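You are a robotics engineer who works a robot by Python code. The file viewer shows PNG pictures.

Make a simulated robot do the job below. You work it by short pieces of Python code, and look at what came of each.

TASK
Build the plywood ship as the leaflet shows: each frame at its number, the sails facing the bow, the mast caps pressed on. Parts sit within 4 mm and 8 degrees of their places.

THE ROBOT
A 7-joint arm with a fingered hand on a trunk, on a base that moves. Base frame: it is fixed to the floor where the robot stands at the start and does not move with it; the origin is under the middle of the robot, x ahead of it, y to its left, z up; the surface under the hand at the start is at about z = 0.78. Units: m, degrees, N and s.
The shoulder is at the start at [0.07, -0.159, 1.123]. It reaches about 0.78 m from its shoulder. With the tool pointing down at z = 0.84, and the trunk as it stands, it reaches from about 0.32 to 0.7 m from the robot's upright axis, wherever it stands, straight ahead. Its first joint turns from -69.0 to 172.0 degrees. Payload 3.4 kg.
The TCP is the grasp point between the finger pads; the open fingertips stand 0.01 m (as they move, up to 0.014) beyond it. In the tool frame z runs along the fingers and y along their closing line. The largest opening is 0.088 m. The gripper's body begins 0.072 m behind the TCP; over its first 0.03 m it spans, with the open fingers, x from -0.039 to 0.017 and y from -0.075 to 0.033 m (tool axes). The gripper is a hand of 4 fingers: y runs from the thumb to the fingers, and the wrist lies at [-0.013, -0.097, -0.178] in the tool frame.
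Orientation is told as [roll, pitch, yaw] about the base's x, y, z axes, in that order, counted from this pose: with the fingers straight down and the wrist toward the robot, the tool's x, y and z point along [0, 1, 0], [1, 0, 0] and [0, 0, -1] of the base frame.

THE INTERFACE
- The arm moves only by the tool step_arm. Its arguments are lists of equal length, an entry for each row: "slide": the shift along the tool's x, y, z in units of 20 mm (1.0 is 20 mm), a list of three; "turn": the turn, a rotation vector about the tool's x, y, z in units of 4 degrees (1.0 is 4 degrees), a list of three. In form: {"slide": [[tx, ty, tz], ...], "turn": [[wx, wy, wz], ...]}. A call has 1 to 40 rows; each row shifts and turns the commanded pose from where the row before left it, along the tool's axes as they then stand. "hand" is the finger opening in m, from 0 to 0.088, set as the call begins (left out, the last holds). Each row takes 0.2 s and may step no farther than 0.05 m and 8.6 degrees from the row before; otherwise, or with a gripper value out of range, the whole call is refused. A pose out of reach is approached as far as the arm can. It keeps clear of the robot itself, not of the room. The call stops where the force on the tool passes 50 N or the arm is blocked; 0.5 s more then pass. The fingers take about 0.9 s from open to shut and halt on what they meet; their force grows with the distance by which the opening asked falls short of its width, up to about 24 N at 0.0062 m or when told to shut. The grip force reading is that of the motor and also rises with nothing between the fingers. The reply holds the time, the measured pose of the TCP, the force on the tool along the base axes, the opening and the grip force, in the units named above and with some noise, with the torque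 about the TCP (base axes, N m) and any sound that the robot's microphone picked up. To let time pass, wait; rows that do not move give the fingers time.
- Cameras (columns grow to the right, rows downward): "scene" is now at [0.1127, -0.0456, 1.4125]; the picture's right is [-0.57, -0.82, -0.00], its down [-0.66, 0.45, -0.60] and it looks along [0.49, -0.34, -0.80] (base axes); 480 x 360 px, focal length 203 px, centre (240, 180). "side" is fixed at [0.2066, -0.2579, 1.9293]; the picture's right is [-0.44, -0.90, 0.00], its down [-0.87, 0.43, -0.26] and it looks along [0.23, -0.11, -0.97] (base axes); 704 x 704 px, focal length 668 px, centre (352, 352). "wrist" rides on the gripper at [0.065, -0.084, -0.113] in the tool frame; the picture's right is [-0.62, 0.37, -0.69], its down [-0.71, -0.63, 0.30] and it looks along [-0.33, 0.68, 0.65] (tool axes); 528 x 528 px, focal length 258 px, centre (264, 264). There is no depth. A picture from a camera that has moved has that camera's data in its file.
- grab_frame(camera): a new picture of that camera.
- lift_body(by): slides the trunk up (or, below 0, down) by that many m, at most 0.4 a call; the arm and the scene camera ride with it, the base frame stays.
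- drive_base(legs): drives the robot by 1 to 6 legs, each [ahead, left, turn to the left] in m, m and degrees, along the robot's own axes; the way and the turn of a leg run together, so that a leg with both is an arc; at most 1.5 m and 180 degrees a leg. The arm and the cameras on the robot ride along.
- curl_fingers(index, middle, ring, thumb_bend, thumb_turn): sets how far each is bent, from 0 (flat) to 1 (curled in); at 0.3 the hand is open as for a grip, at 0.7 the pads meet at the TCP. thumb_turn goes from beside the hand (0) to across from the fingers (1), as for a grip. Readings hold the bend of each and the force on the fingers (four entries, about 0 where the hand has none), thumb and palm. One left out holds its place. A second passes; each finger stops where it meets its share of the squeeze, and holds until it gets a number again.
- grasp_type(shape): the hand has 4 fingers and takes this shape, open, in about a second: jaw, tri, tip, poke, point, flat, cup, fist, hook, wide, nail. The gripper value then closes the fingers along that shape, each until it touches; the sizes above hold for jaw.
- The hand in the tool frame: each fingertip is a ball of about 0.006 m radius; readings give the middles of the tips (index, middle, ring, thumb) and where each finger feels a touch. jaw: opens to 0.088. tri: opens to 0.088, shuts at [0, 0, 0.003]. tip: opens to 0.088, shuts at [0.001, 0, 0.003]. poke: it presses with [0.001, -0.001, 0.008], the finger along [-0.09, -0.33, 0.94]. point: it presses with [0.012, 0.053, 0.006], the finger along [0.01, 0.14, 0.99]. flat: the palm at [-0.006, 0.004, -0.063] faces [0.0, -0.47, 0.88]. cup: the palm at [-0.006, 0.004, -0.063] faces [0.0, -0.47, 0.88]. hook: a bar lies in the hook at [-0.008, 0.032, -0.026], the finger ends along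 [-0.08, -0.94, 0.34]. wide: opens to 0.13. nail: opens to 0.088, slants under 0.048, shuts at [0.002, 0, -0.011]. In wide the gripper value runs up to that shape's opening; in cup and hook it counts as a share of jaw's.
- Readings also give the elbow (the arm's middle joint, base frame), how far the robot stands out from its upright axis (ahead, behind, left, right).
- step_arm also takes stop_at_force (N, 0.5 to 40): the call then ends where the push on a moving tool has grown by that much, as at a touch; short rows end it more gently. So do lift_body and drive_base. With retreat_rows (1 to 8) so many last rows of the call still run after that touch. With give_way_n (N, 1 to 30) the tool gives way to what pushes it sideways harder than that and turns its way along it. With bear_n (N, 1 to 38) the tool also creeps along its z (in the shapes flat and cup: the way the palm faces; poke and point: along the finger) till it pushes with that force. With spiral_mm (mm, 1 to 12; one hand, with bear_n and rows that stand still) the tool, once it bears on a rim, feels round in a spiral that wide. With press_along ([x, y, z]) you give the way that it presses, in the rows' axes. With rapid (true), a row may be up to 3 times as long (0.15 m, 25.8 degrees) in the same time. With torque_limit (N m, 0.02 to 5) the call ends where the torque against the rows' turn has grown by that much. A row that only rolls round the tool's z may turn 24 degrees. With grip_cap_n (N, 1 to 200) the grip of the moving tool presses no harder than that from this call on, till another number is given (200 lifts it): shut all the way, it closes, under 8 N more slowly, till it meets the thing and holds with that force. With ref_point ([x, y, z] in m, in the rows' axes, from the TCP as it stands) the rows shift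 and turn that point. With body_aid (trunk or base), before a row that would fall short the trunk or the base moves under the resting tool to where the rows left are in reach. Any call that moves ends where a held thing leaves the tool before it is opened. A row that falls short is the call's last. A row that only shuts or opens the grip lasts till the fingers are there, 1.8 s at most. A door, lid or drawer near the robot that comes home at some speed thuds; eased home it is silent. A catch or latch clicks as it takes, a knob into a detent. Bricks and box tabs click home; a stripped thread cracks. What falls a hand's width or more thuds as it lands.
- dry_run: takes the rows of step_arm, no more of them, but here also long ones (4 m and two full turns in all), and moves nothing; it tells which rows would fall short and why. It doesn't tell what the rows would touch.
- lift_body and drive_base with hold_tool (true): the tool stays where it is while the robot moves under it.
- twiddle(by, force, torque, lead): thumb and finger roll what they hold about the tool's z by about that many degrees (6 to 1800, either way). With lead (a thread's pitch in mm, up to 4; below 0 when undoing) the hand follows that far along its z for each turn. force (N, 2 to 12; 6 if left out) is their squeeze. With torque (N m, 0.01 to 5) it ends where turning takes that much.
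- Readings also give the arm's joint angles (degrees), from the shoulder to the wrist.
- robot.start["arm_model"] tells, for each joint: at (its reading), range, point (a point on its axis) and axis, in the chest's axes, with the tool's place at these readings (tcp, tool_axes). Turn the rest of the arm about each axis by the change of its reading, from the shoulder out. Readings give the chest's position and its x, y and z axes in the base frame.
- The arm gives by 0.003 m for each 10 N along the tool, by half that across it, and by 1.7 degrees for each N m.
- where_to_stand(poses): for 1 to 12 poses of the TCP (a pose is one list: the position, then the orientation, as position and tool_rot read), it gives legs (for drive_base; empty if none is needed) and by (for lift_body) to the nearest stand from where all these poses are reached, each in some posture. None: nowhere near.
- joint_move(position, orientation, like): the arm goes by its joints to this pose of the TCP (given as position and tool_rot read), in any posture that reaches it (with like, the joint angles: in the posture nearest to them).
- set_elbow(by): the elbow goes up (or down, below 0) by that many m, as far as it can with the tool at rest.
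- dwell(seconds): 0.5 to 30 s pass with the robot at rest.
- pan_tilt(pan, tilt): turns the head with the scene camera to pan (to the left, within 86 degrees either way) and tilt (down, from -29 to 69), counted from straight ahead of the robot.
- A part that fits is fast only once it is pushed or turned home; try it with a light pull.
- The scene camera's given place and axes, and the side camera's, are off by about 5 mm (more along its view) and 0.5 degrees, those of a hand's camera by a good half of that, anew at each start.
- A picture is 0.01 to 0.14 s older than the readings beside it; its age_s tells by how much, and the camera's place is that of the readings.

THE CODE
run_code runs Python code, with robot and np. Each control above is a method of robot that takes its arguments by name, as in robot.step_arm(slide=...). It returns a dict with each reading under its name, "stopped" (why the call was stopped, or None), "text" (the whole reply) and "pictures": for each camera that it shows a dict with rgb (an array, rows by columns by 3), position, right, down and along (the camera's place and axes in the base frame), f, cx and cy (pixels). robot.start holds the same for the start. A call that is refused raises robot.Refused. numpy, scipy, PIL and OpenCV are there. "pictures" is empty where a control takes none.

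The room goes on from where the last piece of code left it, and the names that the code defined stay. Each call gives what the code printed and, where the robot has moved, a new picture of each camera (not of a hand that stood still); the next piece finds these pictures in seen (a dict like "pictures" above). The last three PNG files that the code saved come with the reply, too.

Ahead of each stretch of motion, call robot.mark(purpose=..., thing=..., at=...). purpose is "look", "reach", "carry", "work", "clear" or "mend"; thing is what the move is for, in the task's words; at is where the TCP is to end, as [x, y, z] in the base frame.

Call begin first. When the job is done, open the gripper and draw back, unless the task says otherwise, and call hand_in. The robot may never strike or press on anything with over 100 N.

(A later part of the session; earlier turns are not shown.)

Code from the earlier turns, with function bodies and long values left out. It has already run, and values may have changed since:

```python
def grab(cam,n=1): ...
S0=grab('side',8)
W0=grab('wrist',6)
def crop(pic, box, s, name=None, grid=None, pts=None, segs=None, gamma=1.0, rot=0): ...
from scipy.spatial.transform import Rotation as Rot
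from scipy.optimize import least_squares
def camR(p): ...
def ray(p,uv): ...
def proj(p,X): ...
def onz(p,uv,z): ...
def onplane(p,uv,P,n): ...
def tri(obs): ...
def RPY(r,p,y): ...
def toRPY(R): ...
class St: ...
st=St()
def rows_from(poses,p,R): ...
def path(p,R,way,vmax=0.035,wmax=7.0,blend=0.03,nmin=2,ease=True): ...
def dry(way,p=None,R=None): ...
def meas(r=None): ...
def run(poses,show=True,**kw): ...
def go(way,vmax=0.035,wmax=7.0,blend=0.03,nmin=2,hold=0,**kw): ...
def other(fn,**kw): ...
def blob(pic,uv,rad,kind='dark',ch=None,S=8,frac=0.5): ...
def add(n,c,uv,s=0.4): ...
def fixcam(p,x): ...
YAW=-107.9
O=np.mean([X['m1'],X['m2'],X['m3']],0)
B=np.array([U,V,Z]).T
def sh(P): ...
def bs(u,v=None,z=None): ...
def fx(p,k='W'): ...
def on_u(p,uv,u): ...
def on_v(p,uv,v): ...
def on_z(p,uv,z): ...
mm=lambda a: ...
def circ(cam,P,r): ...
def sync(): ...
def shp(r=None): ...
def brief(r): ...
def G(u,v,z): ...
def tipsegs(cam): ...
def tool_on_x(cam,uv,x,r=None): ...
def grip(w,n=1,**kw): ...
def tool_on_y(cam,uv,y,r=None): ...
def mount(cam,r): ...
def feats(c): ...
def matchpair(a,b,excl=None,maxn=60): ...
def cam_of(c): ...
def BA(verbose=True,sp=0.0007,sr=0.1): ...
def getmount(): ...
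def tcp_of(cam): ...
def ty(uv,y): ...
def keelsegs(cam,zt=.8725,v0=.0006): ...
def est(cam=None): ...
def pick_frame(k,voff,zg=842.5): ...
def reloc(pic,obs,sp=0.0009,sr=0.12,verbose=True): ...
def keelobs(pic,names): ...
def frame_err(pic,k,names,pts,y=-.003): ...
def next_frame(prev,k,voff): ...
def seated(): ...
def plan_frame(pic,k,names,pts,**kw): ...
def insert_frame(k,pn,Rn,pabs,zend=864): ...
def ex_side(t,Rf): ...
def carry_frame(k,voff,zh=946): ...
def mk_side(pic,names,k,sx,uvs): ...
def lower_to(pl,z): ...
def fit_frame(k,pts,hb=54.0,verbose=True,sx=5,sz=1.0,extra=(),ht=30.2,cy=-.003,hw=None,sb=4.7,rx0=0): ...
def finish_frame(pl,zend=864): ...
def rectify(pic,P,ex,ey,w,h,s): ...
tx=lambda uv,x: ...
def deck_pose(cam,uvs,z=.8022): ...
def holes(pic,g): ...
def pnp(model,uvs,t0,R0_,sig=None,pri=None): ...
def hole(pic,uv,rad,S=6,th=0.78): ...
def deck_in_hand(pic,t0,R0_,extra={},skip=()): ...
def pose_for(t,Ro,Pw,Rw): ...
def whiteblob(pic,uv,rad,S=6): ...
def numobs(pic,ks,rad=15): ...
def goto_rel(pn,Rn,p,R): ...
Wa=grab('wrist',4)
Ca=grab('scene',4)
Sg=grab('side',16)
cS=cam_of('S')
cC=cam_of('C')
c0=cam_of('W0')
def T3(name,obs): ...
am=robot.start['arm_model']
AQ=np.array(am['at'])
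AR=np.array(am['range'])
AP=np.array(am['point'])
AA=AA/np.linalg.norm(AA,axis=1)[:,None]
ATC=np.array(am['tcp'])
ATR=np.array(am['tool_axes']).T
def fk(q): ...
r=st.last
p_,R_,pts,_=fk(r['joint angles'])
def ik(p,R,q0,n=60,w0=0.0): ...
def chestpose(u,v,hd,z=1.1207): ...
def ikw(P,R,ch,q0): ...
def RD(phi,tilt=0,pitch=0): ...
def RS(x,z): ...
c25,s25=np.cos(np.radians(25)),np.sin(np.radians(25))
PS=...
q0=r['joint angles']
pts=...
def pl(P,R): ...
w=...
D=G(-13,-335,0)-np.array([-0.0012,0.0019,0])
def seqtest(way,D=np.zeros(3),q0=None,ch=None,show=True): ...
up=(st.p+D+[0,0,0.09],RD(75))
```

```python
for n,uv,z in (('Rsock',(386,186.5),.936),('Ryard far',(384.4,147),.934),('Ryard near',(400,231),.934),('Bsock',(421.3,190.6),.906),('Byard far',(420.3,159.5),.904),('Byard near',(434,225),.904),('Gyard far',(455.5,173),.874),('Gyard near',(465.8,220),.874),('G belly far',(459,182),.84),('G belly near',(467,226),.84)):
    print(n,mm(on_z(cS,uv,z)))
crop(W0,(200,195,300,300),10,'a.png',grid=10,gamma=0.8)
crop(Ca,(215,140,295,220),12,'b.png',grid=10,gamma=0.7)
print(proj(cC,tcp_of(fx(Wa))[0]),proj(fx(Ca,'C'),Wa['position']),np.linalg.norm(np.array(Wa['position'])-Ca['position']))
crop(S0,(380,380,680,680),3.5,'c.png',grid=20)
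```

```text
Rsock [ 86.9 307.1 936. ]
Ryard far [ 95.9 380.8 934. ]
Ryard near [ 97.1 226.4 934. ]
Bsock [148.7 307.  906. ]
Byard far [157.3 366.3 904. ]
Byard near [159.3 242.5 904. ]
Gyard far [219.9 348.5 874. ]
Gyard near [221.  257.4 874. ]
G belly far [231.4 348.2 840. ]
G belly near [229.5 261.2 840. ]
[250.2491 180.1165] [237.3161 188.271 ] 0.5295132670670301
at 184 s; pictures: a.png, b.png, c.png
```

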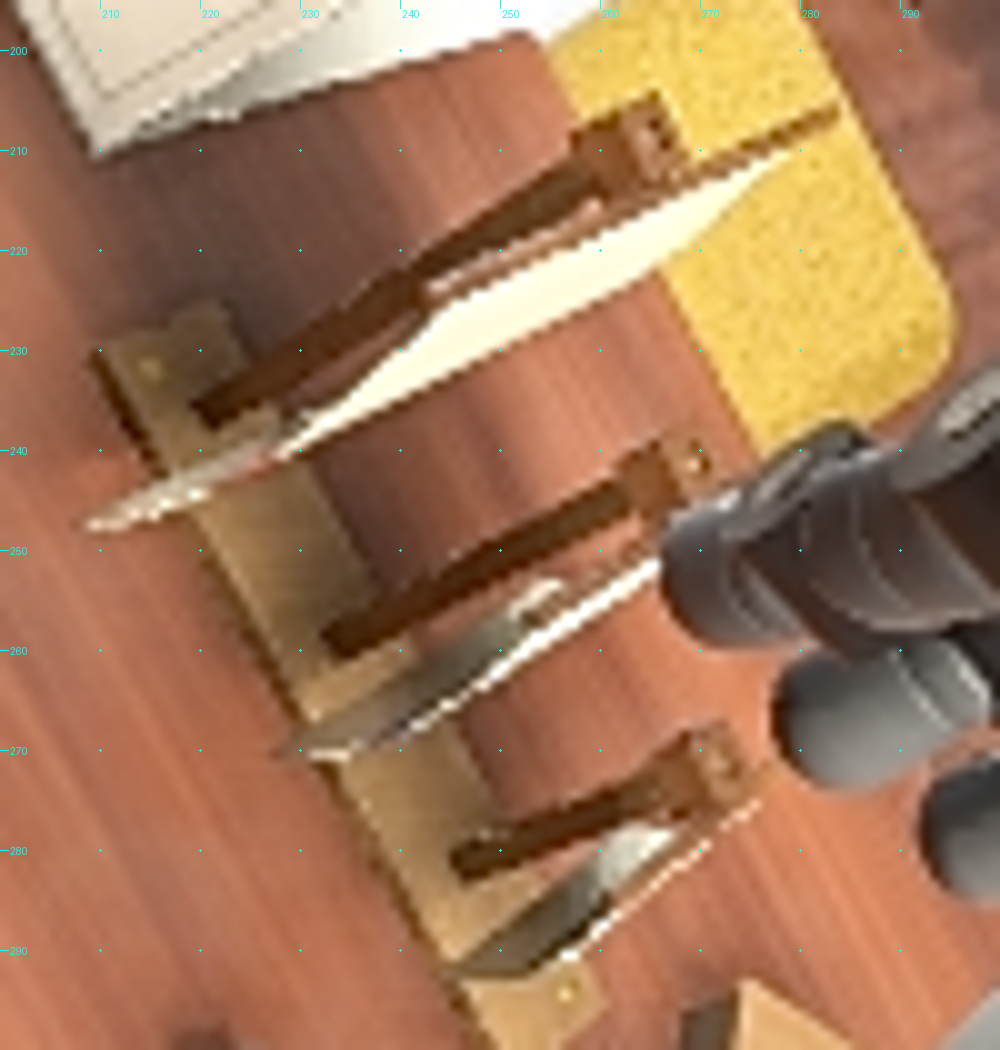

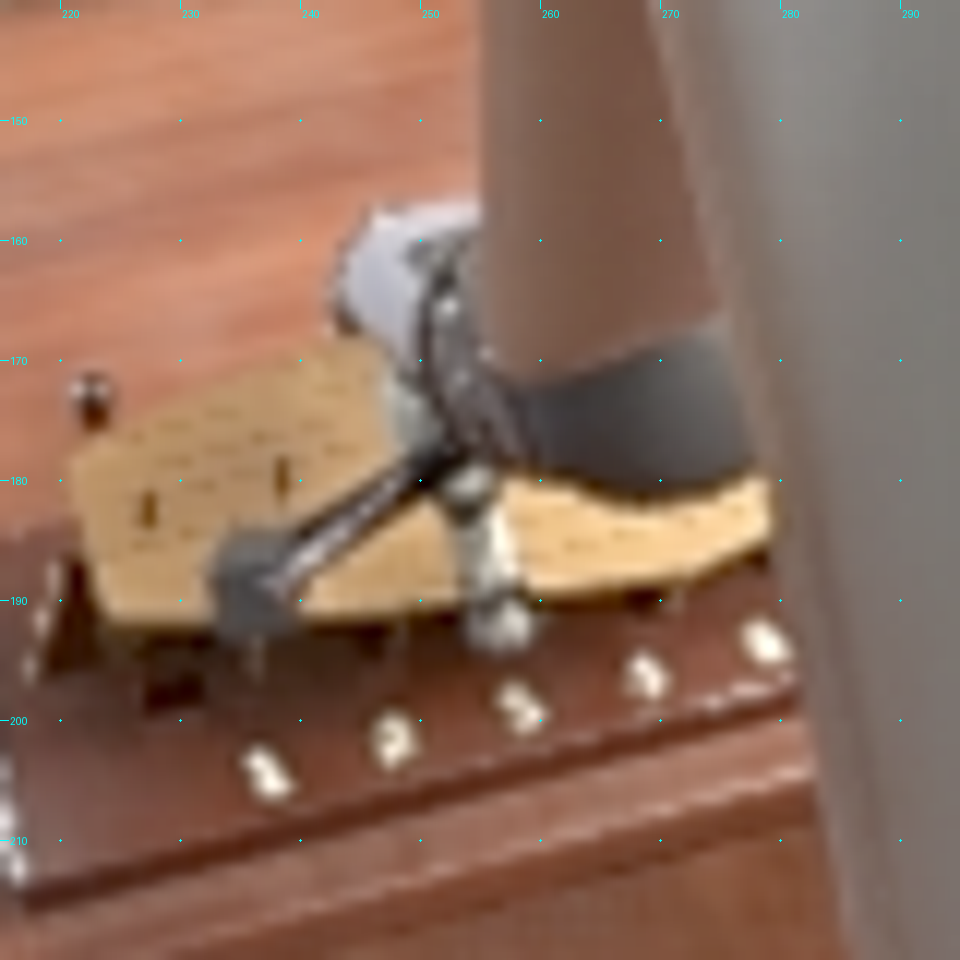

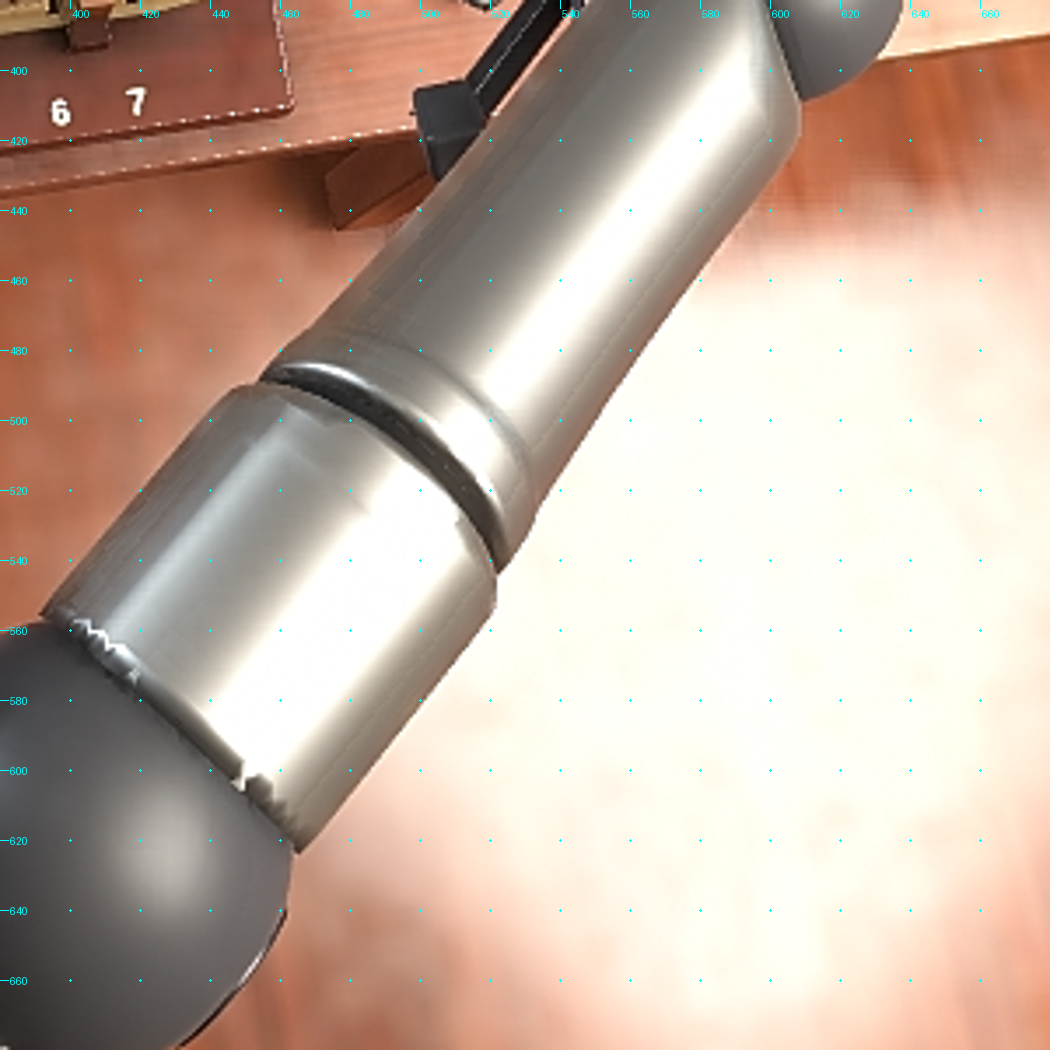

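```python
robot.mark(purpose='clear',thing='deck',at=(st.p+[0,0,0.10]).tolist())
p0=st.p.copy()
go([(p0+[0,0,0.035],st.R),(p0+[0,0,0.10],RD(75))],vmax=0.03,blend=0.02)
robot.mark(purpose='reach',thing='cabin',at=G(320,356,850).tolist())
r=robot.drive_base(legs=[[0.088,-0.255,0]]); st.last=r; sync(); brief(r); print(r['robot x, y, heading'],r['joint angles'])
other('grasp_type',shape='tri')
Wc=grab('wrist',4)
crop(Wc,(0,0,528,528),2,'a.png',grid=50)
```

```text
t 185.6 stop None | ship [-73.    0.7 966.6] rot [0.0, -0.1, -33.1] err [-1.1 -1.2 -0.1] F [-0.5  0.2 -1. ] M [ 0.02 -0.02  0.02] w 0.1252 g 0.0 ff [0.0, 0.1, 0.1, 0.0, 0.0, 0.1]
t 187.3 stop None | ship [142.9 164.3 965.1] rot [-0.1, -0.2, -32.9] err [0. 0. 0.] F [ 0.1  0.6 -0.9] M [-0.03  0.    0.02] w 0.1252 g 0.0 ff [0.0, 0.1, 0.0, 0.1, 0.0, 0.0]
[0.0915, -0.2528, -0.0] [160.8, -2.6, -22.7, 131.9, -2.9, 5.1, 18.2]
t 188.2 stop None | ship [142.  162.1 967. ] rot [-0.1, -0.2, -33.0] err [-1.  -2.2  1.9] F [ 0.  -0.1 -0.4] M [0.01 0.01 0.  ] w 0.0883 g 0.0 ff [0.0, 0.1, 0.1, 0.1, 0.1, 0.1]
at 188 s; pictures: scene, wrist, side, a.png
```

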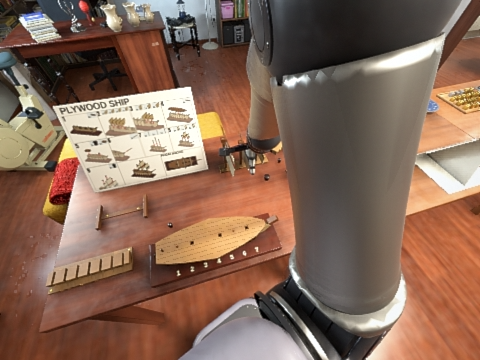

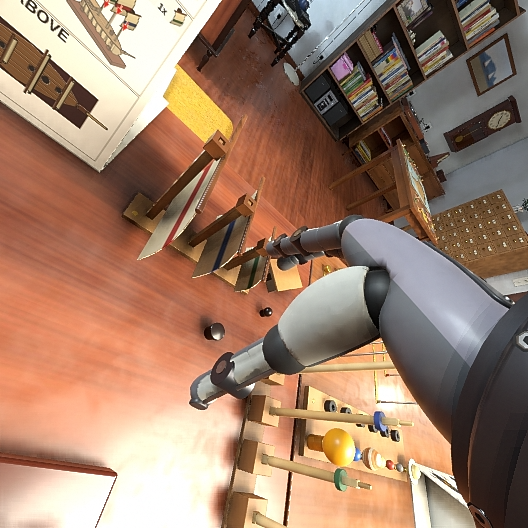

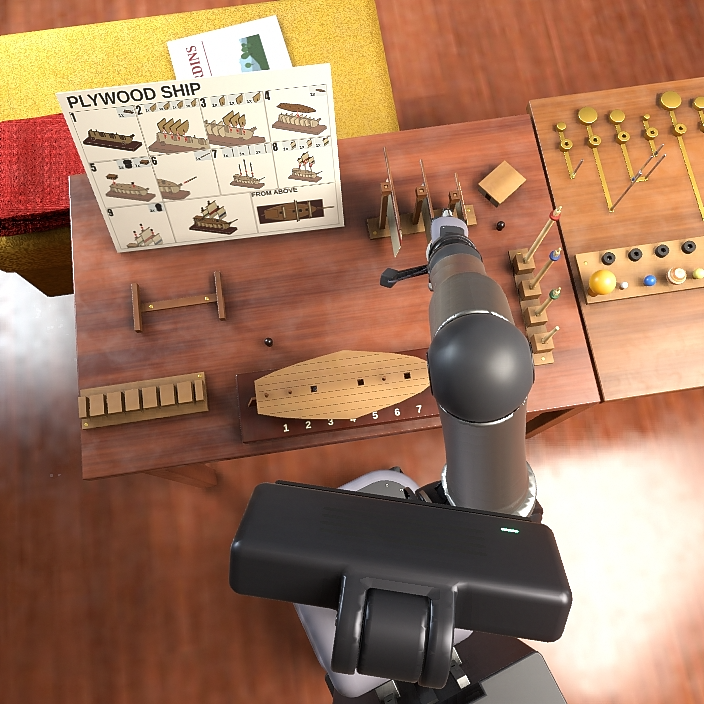

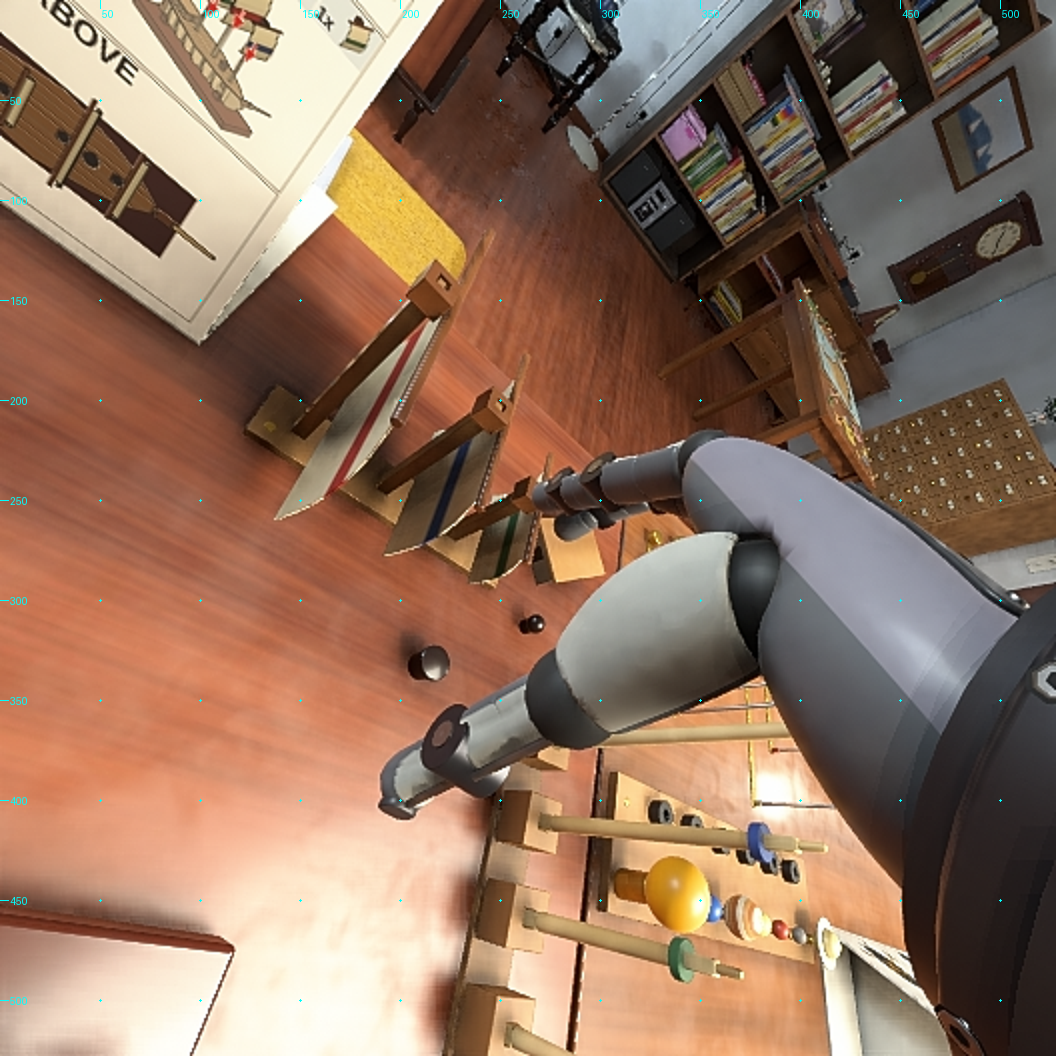

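```python
Wc=grab('wrist',12); Sc=grab('side',8); Cc=grab('scene',8)
crop(Wc,(225,380,425,528),6,'a.png',grid=10)
crop(Wc,(115,110,315,350),5,'b.png',grid=10,gamma=0.7)
crop(Wc,(0,0,200,140),6,'c.png',grid=10)
```

```text
at 188 s; pictures: a.png, b.png, c.png
```

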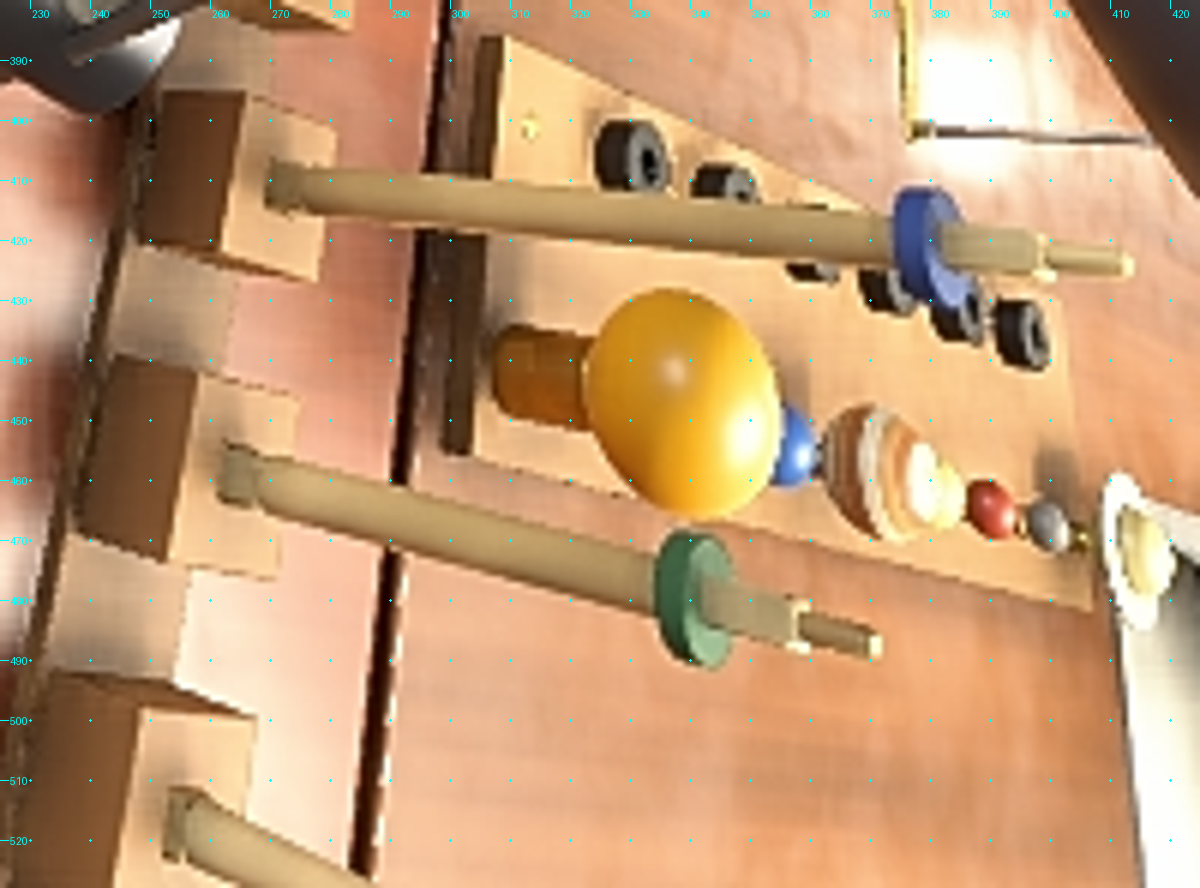

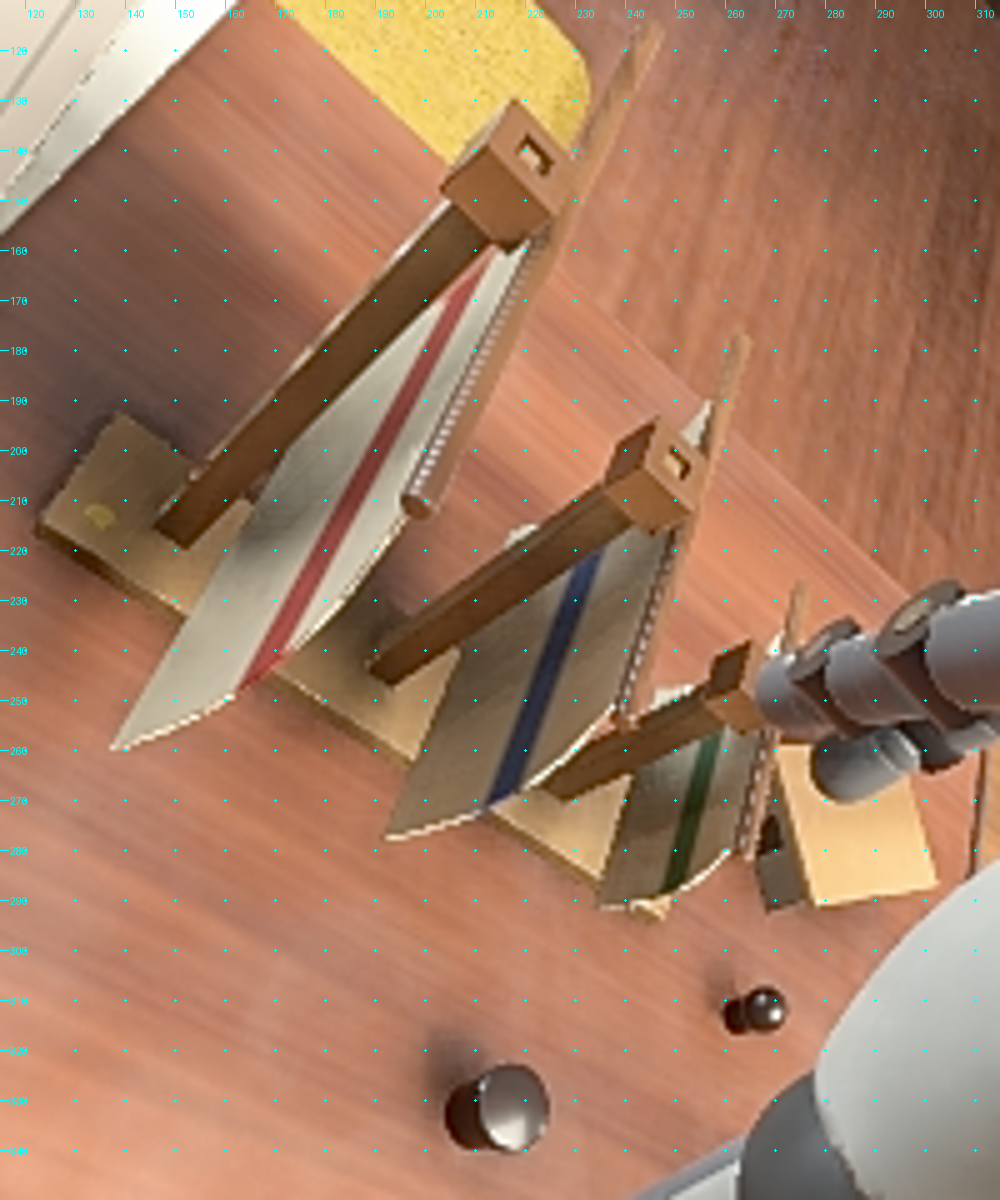

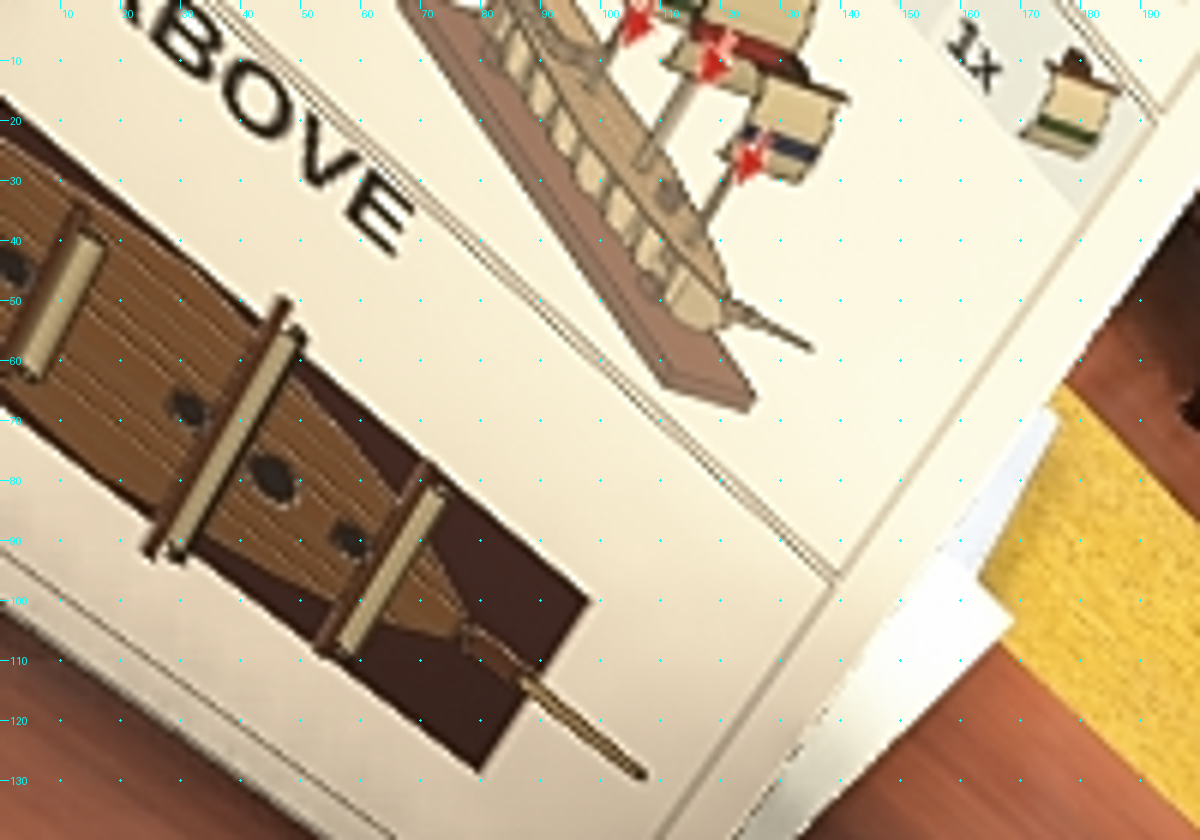

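```python
PIC={'S':cS,'W0':c0,'Wc':fx(Wc)}; FIX={'S','W0'}
OB={}
def ob(n,**kw):
    OB.setdefault(n,{}).update(kw)
def bundle(show=None,sp=0.001,sr=0.15):
    names=[n for n in OB if len(OB[n])>=2 or n in KNOWN]; free=[n for n in names if n not in KNOWN]; cs=[k for k in PIC if k not in FIX]
    P0=np.array([tri([(PIC[k],uv) for k,uv in OB[n].items()])[0] for n in free]); pri=np.array([sp]*3+[np.radians(sr)]*3)
    def unpack(x):
        C=dict(PIC); 
        for i,k in enumerate(cs): C[k]=fixcam(PIC[k],x[6*i:6*i+6])
        Y=dict(KNOWN); Y.update({n:P0[i]+x[6*len(cs)+3*i:][:3] for i,n in enumerate(free)}); return C,Y
    def res(x):
        C,Y=unpack(x); e=[x[:6*len(cs)]/np.tile(pri,len(cs))]
        for n in names:
            for k,uv in OB[n].items(): e.append((proj(C[k],Y[n])-uv)/0.35)
        return np.concatenate(e)
    s=least_squares(res,np.zeros(6*len(cs)+3*len(free)),x_scale=0.001,loss='soft_l1',f_scale=1.5)
    global CAM,Y
    CAM,Y=unpack(s.x)
    for i,k in enumerate(cs): print(k,mm(B.T@(CAM[k]['position']-PIC[k]['position'])),np.degrees(s.x[6*i+3:6*i+6]).round(2))
    for n in names:
        if show is None or n in show: print(n,mm(sh(Y[n])),{k:(proj(CAM[k],Y[n])-uv).round(1).tolist() for k,uv in OB[n].items()})
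KNOWN={}
ob('capstan',S=(465.4,263.7),W0=(225.6,305.1),Wc=(217.7,331.3))
ob('cap2',S=(501.0,224.8),W0=(259.2,319.8),Wc=(268,311.5))
ob('cabN',S=(499.6,204.2),Wc=(277.9,291.4))
ob('cabR',S=(526.4,179.7),Wc=(302.7,287))
ob('cabL',S=(478.2,183.8),W0=(274.3,292.6))
ob('screwL',S=(374.8,232.7),W0=(215.1,231.6),Wc=(134.9,213.3))
ob('sockR',S=(386,186.5),W0=(265.3,208.6),Wc=(221.7,141))
ob('sockB',S=(421.3,190.6),W0=(269.5,241.2),Wc=(250.3,202.3))
ob('sockG',S=(455,194.6),W0=(272,271.2))
ob('yardRn',S=(400,231),W0=(242.8,224.2),Wc=(198.4,211))
ob('yardRf',S=(384.4,147),W0=(283.6,206),Wc=(245.5,116))
ob('gtop',S=(559.8,288.3),W0=(265.8,386.7),Wc=(370.8,487.4))
ob('btop',S=(559.9,249),Wc=(412.8,424))
bundle()
c=CAM['Wc']
for n,uv in (('g sq top',(358,484.5)),('g col top',(342.7,480.3)),('g col bot',(338.3,479.3)),('g foot top',(267.2,459.6)),('g block top',(263.7,458.6)),('b sq top',(399,422.7)),('b col top',(381.3,421)),('b foot top',(275,411.4)),('bs foot top',(256.7,517.6))):
    print(n,mm(on_u(c,uv,0.3278)))
```

```text
Wc [-1.3 -0.4  1. ] [ 0.17 -0.03 -0.07]
capstan [222.7 206.8 800.6] {'S': [-0.1, -0.3], 'W0': [-0.3, 0.0], 'Wc': [0.1, 0.1]}
cap2 [302.7 274.6 795.4] {'S': [-0.3, -0.1], 'W0': [0.1, 0.3], 'Wc': [0.0, 0.1]}
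cabN [305.6 310.5 806.3] {'S': [-0.0, -0.0], 'Wc': [-0.0, 0.0]}
cabR [365.2 353.1 805.4] {'S': [-0.1, -0.1], 'Wc': [-0.0, 0.1]}
cabL [275.  358.4 803.8] {'S': [-0.1, 0.0], 'W0': [0.1, 0.2]}
screwL [ 70.7 293.9 790.4] {'S': [-0.1, 0.3], 'W0': [0.1, 0.3], 'Wc': [0.1, -0.2]}
sockR [ 86.4 304.7 940.5] {'S': [0.1, -0.0], 'W0': [-0.0, -0.0], 'Wc': [-0.0, -0.0]}
sockB [148.  304.3 911.3] {'S': [0.2, -0.0], 'W0': [-0.0, -0.2], 'Wc': [-0.1, 0.0]}
sockG [210.8 306.7 875.7] {'S': [-0.1, 0.0], 'W0': [0.1, 0.1]}
yardRn [ 96.3 224.8 938. ] {'S': [-0.2, -0.1], 'W0': [0.1, -0.1], 'Wc': [0.0, 0.1]}
yardRf [ 96.6 381.  933.6] {'S': [0.4, 0.0], 'W0': [-0.1, 0.5], 'Wc': [-0.1, -0.3]}
gtop [327.6  90.4 942.2] {'S': [0.1, 0.1], 'W0': [-0.0, -0.1], 'Wc': [0.0, -0.0]}
btop [326.6 140.1 982.4] {'S': [-0.0, -0.0], 'Wc': [-0.0, 0.0]}
g sq top [327.8  90.1 930.4]
g col top [327.8  90.2 915.4]
g col bot [327.8  90.  910.8]
g foot top [327.8  90.8 817.1]
g block top [327.8  90.9 811.2]
b sq top [327.8 140.4 970.5]
b col top [327.8 140.5 954.7]
b foot top [327.8 140.8 818.1]
bs foot top [327.8  40.6 814.4]
at 188 s; pictures: none, as the robot has not moved
```

```python
robot.mark(purpose='reach',thing='cabin',at=G(320,356,793).tolist())
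way=[(G(250,270,960),RD(52)),(G(319,354,915),RD(35.5)),(G(320,356,835),RD(35.5))]
dry(way)
go(way,vmax=0.04,blend=0.04,hold=1)
Wd=grab('wrist',6); Sd=grab('side',4)
crop(Wd,(0,0,528,528),2,'a.png',grid=50)
```

```text
every row is in reach
fingertips at the last pose, as now bent (base frame): [[0.665, -0.829, 0.834], [0.652, -0.833, 0.833], [0.622, -0.784, 0.879], [0.63, -0.733, 0.835]]
t 190.9 stop None | ship [319.6 356.6 836.1] rot [0.3, 0.0, -72.2] err [-0.4  0.6  1.1] F [-0.7  0.2  0.8] M [-0.02 -0.02  0.02] w 0.0874 g 0.1 ff [0.1, 0.0, 0.1, 0.0, 0.0, 0.0]
at 191 s; pictures: scene, wrist, side, a.png
```

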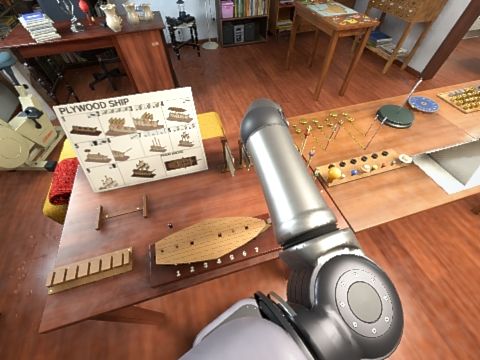

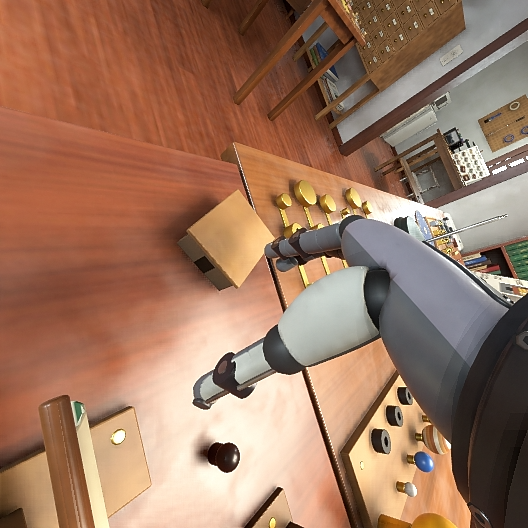

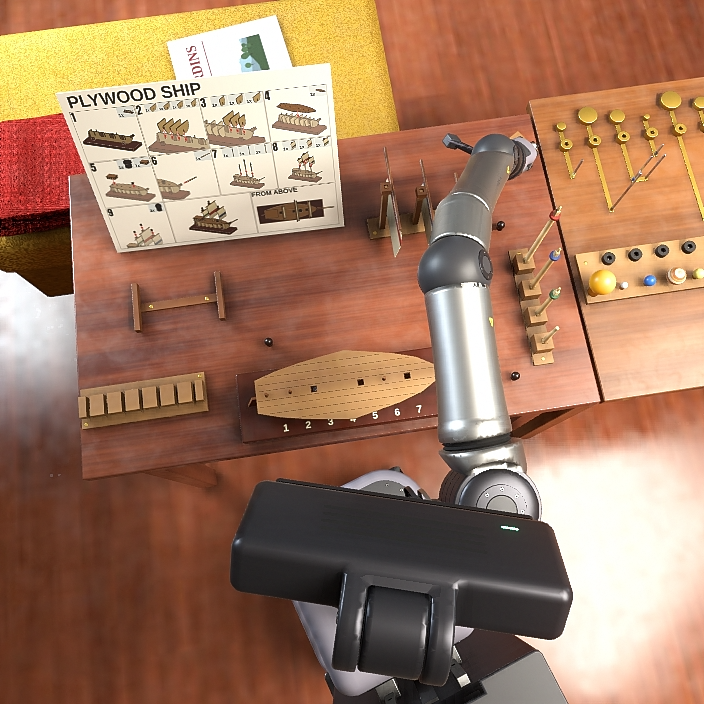

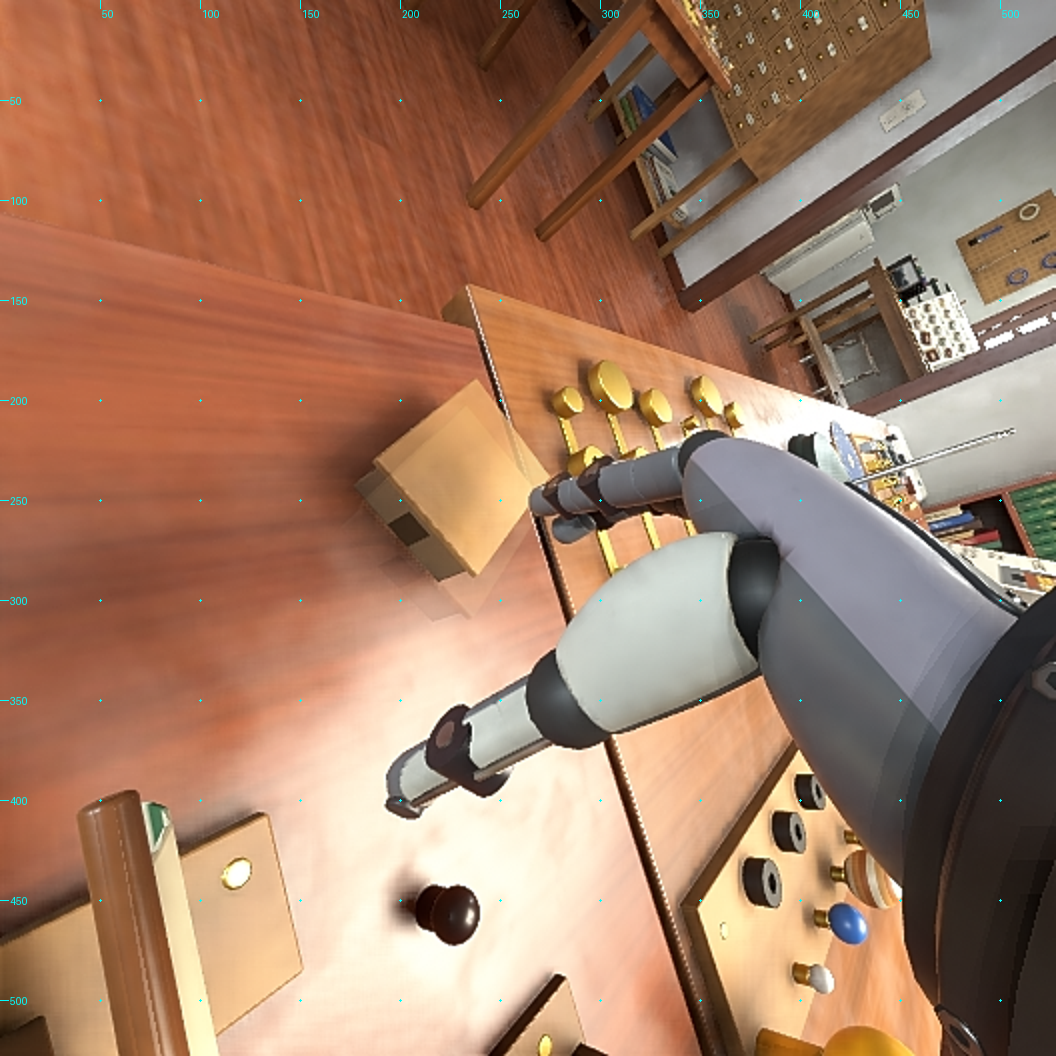

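```python
_grab0=grab
def grab(cam,n=1):
    if n>1: robot.grab_frame(camera=cam)
    return _grab0(cam,n)
Wd=grab('wrist',8)
crop(Wd,(170,180,290,305),9,'a.png',grid=10,gamma=0.9)
crop(Wd,(100,400,300,528),6,'b.png',grid=10,gamma=0.6)
```

```text
at 191 s; pictures: a.png, b.png
```

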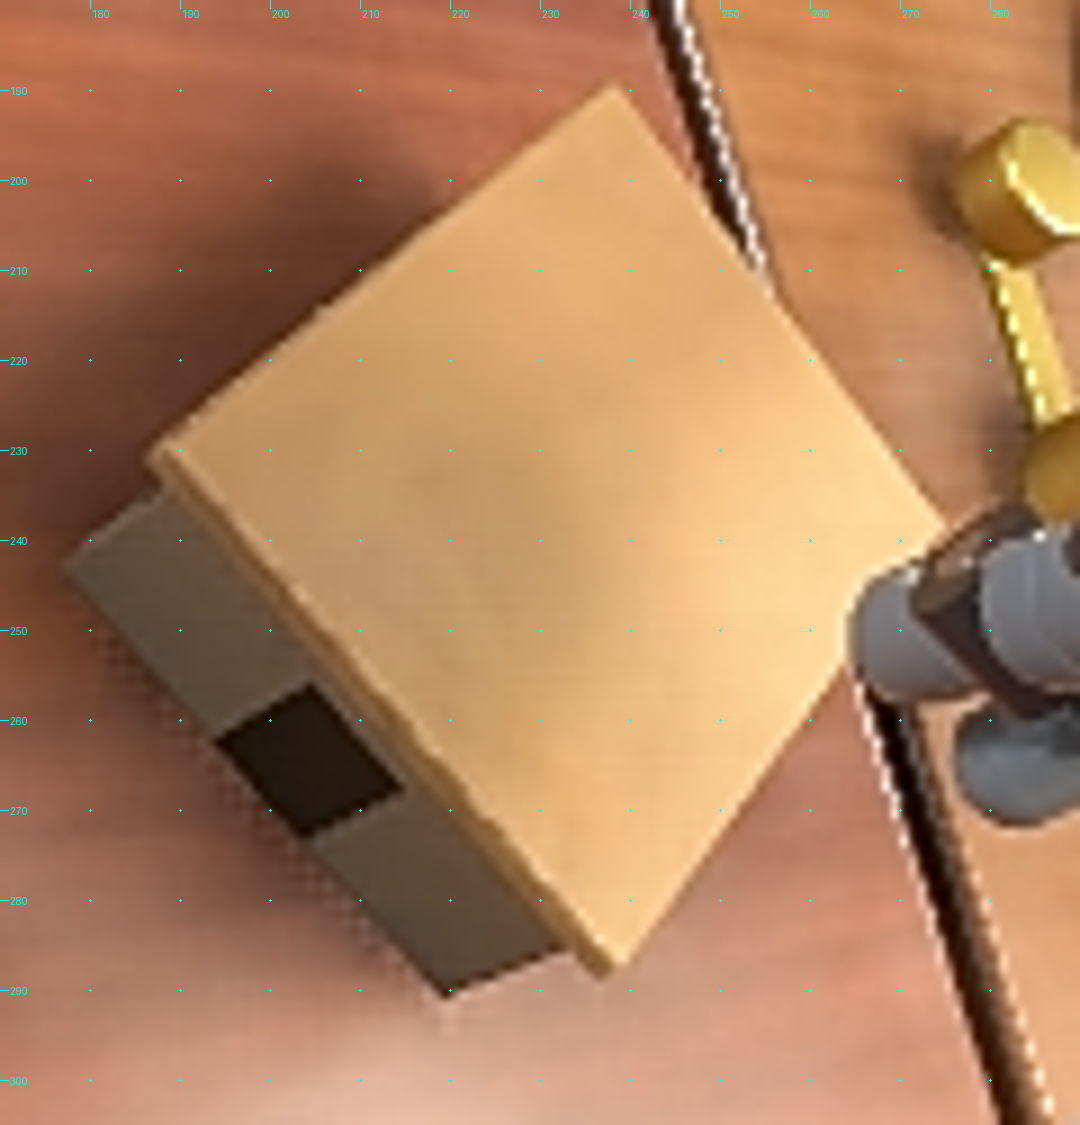

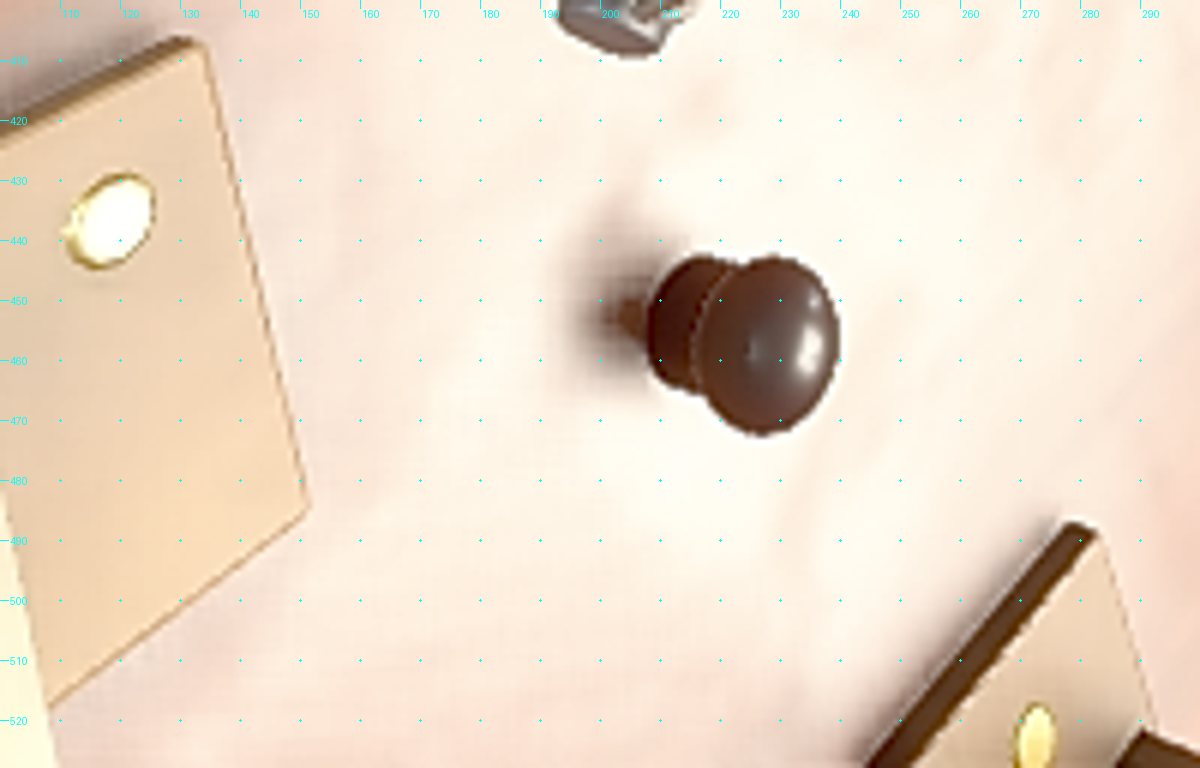

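```python
PIC['Wd']=fx(Wd)
ob('cabL',Wd=(187.7,228.8)); ob('cabN',Wd=(239.3,287.6)); ob('cabF',S=(504.7,160.2),Wd=(238.3,189.3))
ob('cabNb',S=(496.8,207.5),W0=(265.7,313.5),Wd=(219.4,291.0),Wc=(268.2,292.5))
ob('screwR',S=(468.5,210.1),W0=(256.6,293.9),Wd=(118.6,436.6)); ob('cap2',Wd=(227.3,457.4))
ob('screwH',S=(519,253.4),Wd=(272.7,523.5))
bundle(show=['cabL','cabN','cabF','cabR','cabNb','screwR','cap2','screwH'])
c=CAM['Wd']; print('tcp',mm(sh(tcp_of(c)[0])),toRPY(tcp_of(c)[1]))
zt=np.mean([Y[k][2] for k in('cabL','cabN','cabF')]); zb=Y['cabNb'][2]
cn={k:on_z(c,uv,zt) for k,uv in (('L',(187.7,228.8)),('N',(239.3,287.6)),('F',(238.3,189.3)))}
cb={k:on_z(c,uv,zb) for k,uv in (('Lb',(176.9,243.0)),('Nb',(219.4,291.0)))}
ctr=(cn['N']+cn['F'])/2; ax=cn['L']-cn['F']; ax/=np.linalg.norm(ax); sd=np.cross([0,0,1],ax)
print(mm(ctr),np.degrees(np.arctan2(-ax[1],-ax[0])),np.degrees(np.arctan2(*(cn['L']-cn['N'])[[1,0]]))-90)
for k,v in {**cn,**cb}.items(): print(k,mm(np.array([(v-ctr)@ax,(v-ctr)@sd,v[2]-ctr[2]])))
```

```text
Wc [-1.  -0.9  0.9] [ 0.32 -0.01 -0.07]
Wd [  0.2 -42.2 -24.1] [ -0.01  -4.53 -11.48]
cap2 [277.3 255.5 827.5] {'S': [-8.3, 3.6], 'W0': [-0.3, -7.0], 'Wc': [1.2, 0.3], 'Wd': [0.1, -0.1]}
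cabN [323.1 327.8 785.1] {'S': [4.9, -4.3], 'Wc': [-0.7, -0.5], 'Wd': [-0.0, 0.3]}
cabR [364.9 353.2 805.9] {'S': [-0.2, -0.2], 'Wc': [-0.0, 0.3]}
cabL [275.1 357.2 806.9] {'S': [0.3, -0.3], 'W0': [0.8, 0.1], 'Wd': [-0.2, 0.1]}
cabF [345.9 413.8 764.8] {'S': [0.1, 3.4], 'Wd': [0.0, -0.3]}
cabNb [317.5 327.2 768.5] {'S': [3.0, -2.7], 'W0': [0.5, 2.1], 'Wd': [-0.6, 0.3], 'Wc': [0.1, -0.5]}
screwR [237.2 279.3 829.3] {'S': [-0.2, 8.8], 'W0': [0.2, -1.8], 'Wd': [0.1, -0.0]}
screwH [310.4 206.7 814.5] {'S': [-4.3, 0.5], 'Wd': [0.2, -0.1]}
tcp [313.4 313.9 806.3] [ -4.1612   7.2744 -63.5709]
[325.7 364.4 785.6] 40.684891896781075 44.769281743757375
L [ 29.6 -25.8   0. ]
N [26.  25.8  0. ]
F [-26.  -25.8   0. ]
Lb [ 32.1 -21.5 -17.1]
Nb [ 30.   23.1 -17.1]
at 191 s; pictures: none, as the robot has not moved
```

```python
c=fx(Wd); print(mm(sh(tcp_of(c)[0])),toRPY(tcp_of(c)[1]),Wd.get('age_s'))
for n,P in (('L',G(275,358.4,804)),('N',G(306,311,804)),('F',G(334,400,804)),('R',G(365.3,353.3,804)),('cap',G(302.7,274.6,795.4)),('screw',G(251.2,315.3,788.6))): print(n,proj(c,P).round(1))
r=robot.grab_frame(camera='wrist'); print(r['text']); We=r['pictures']['wrist']; print(We['position'],Wd['position'])
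crop(We,(0,0,528,528),1.5,'a.png')
```

```text
[318.6 356.6 835.2] [  0.2648  -0.0264 -72.2148] 0.043
L [156.3 333.6]
N [223.6 394.4]
F [220.4 254.6]
R [266.5 306.4]
cap [227.3 457.5]
screw [117.4 437.1]
taken
[ 0.6803 -0.6833  0.9487] [ 0.6803 -0.6833  0.9487]
at 191 s; pictures: a.png
```

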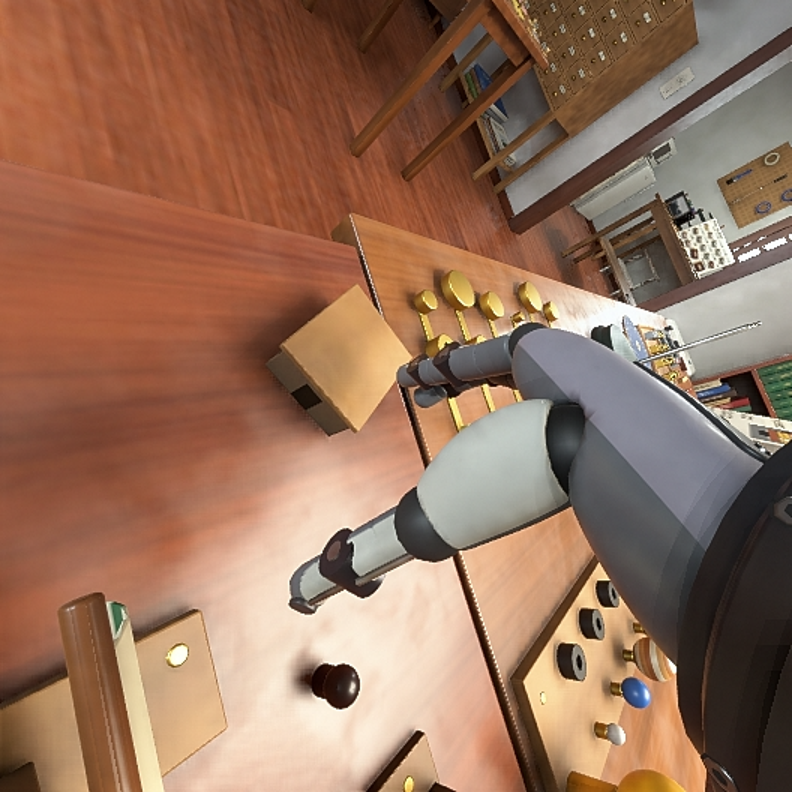

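```python
for k in ('cabL','cabN','cabF','cabR','cabNb'): OB.pop(k,None)
bundle(show=['screwR','cap2','screwH'])
c=CAM['Wd']; print('tcp',mm(sh(tcp_of(c)[0])),toRPY(tcp_of(c)[1]))
for zt,zb in ((0.804,0.7815),(0.806,0.7815)):
    cn={k:on_z(c,uv,zt) for k,uv in (('L',(187.7,228.8)),('N',(239.3,287.6)),('F',(238.3,189.3)))}
    cb={k:on_z(c,uv,zb) for k,uv in (('Lb',(176.9,243.0)),('Nb',(219.4,291.0)))}
    ctr=(cn['N']+cn['F'])/2; ax=cn['L']-cn['F']; ax/=np.linalg.norm(ax); sd=np.cross([0,0,1],ax)
    print(mm(ctr),np.degrees(np.arctan2(-ax[1],-ax[0])),np.degrees(np.arctan2(*(cn['L']-cn['N'])[[1,0]]))-90)
    for k,v in {**cn,**cb}.items(): print(k,mm(v),mm(np.array([(v-ctr)@ax,(v-ctr)@sd,v[2]-ctr[2]])))
Se=grab('side',8); We=grab('wrist',8)
print('same as before',np.abs(We['rgb'].astype(float)-Wd['rgb'])[180:300,170:280].mean())
crop(Se,(400,90,600,300),5,'a.png',grid=10)
crop(Wd,(0,100,300,330),4,'b.png',grid=20)
print(st.log[-1][0]['text'])
```

```text
Wc [-1.2 -0.4  0.9] [ 0.2  -0.04 -0.06]
Wd [-0.3  0.1  0.1] [ 0.01 -0.01 -0.01]
cap2 [302.6 274.7 795.3] {'S': [-0.4, -0.1], 'W0': [0.1, 0.3], 'Wc': [-0.0, 0.1], 'Wd': [0.0, -0.0]}
screwR [251.4 315.4 788.7] {'S': [0.1, -0.0], 'W0': [0.1, 0.2], 'Wd': [-0.1, 0.0]}
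screwH [326.6 216.5 788.4] {'S': [-0.1, 0.0], 'Wd': [0.0, -0.0]}
tcp [318.2 356.7 835.3] [  0.2686  -0.0179 -72.1962]
[358.3 415.9 804. ] 31.520270772948052 32.59735180406609
L [312.2 420.7 804. ] [ 36.8 -28.2   0. ]
N [342.6 373.2 804. ] [35.7 28.2  0. ]
F [374.  458.6 804. ] [-35.7 -28.2   0. ]
Lb [315.1 418.8 781.5] [ 35.3 -25.1 -22.5]
Nb [341.2 376.3 781.5] [ 35.3  24.8 -22.5]
[356.3 415.1 806. ] 31.520270772947914 32.59735180406605
L [310.8 419.9 806. ] [ 36.3 -27.8   0. ]
N [340.8 373.  806. ] [35.2 27.8  0. ]
F [371.8 457.3 806. ] [-35.2 -27.8   0. ]
Lb [315.1 418.8 781.5] [ 33.2 -24.7 -24.5]
Nb [341.2 376.3 781.5] [ 33.2  25.2 -24.5]
same as before 1.7422474747474748
t: 190.9
position: [0.6444, -0.7842, 0.8361]
tool_rot: [0.3, 0.0, -72.2]
contact_force: [0.4, 0.6, 0.8]
moment: [-0.01, 0.02, 0.02]
gripper_width: 0.0874
grasp_force: 0.1
shape: tri
bend: [0.3, 0.3, 0.95, 0.29, 0.97]
finger forces: [0.1, 0.0, 0.1, 0.0, 0.0, 0.0]
fingertips: [[0.0076, 0.0489, 0.0023], [-0.0063, 0.0491, 0.0033], [-0.021, -0.0063, -0.0468], [-0.0001, -0.0496, 0.0009]]
joint angles: [101.7, 15.6, -39.7, 54.7, 13.6, -25.9, 44.9]
elbow: [0.4215, -0.504, 1.1552]
joints allow a turn about the tool's z of: [30.0, -80.0]
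trunk travel left (down, up): [-0.744, 0.096]
robot x, y, heading: [0.0912, -0.253, -0.0]
stands out: [0.606, 0.251, 0.252, 0.595]
chest position: [0.0894, -0.2559, 1.1208]
chest axes: [[1.0, 0.0014, -0.001], [-0.0014, 1.0, 0.0016], [0.001, -0.0016, 1.0]]
head pan, tilt: [-34.5, 53.1]
at 191 s; pictures: a.png, b.png
```

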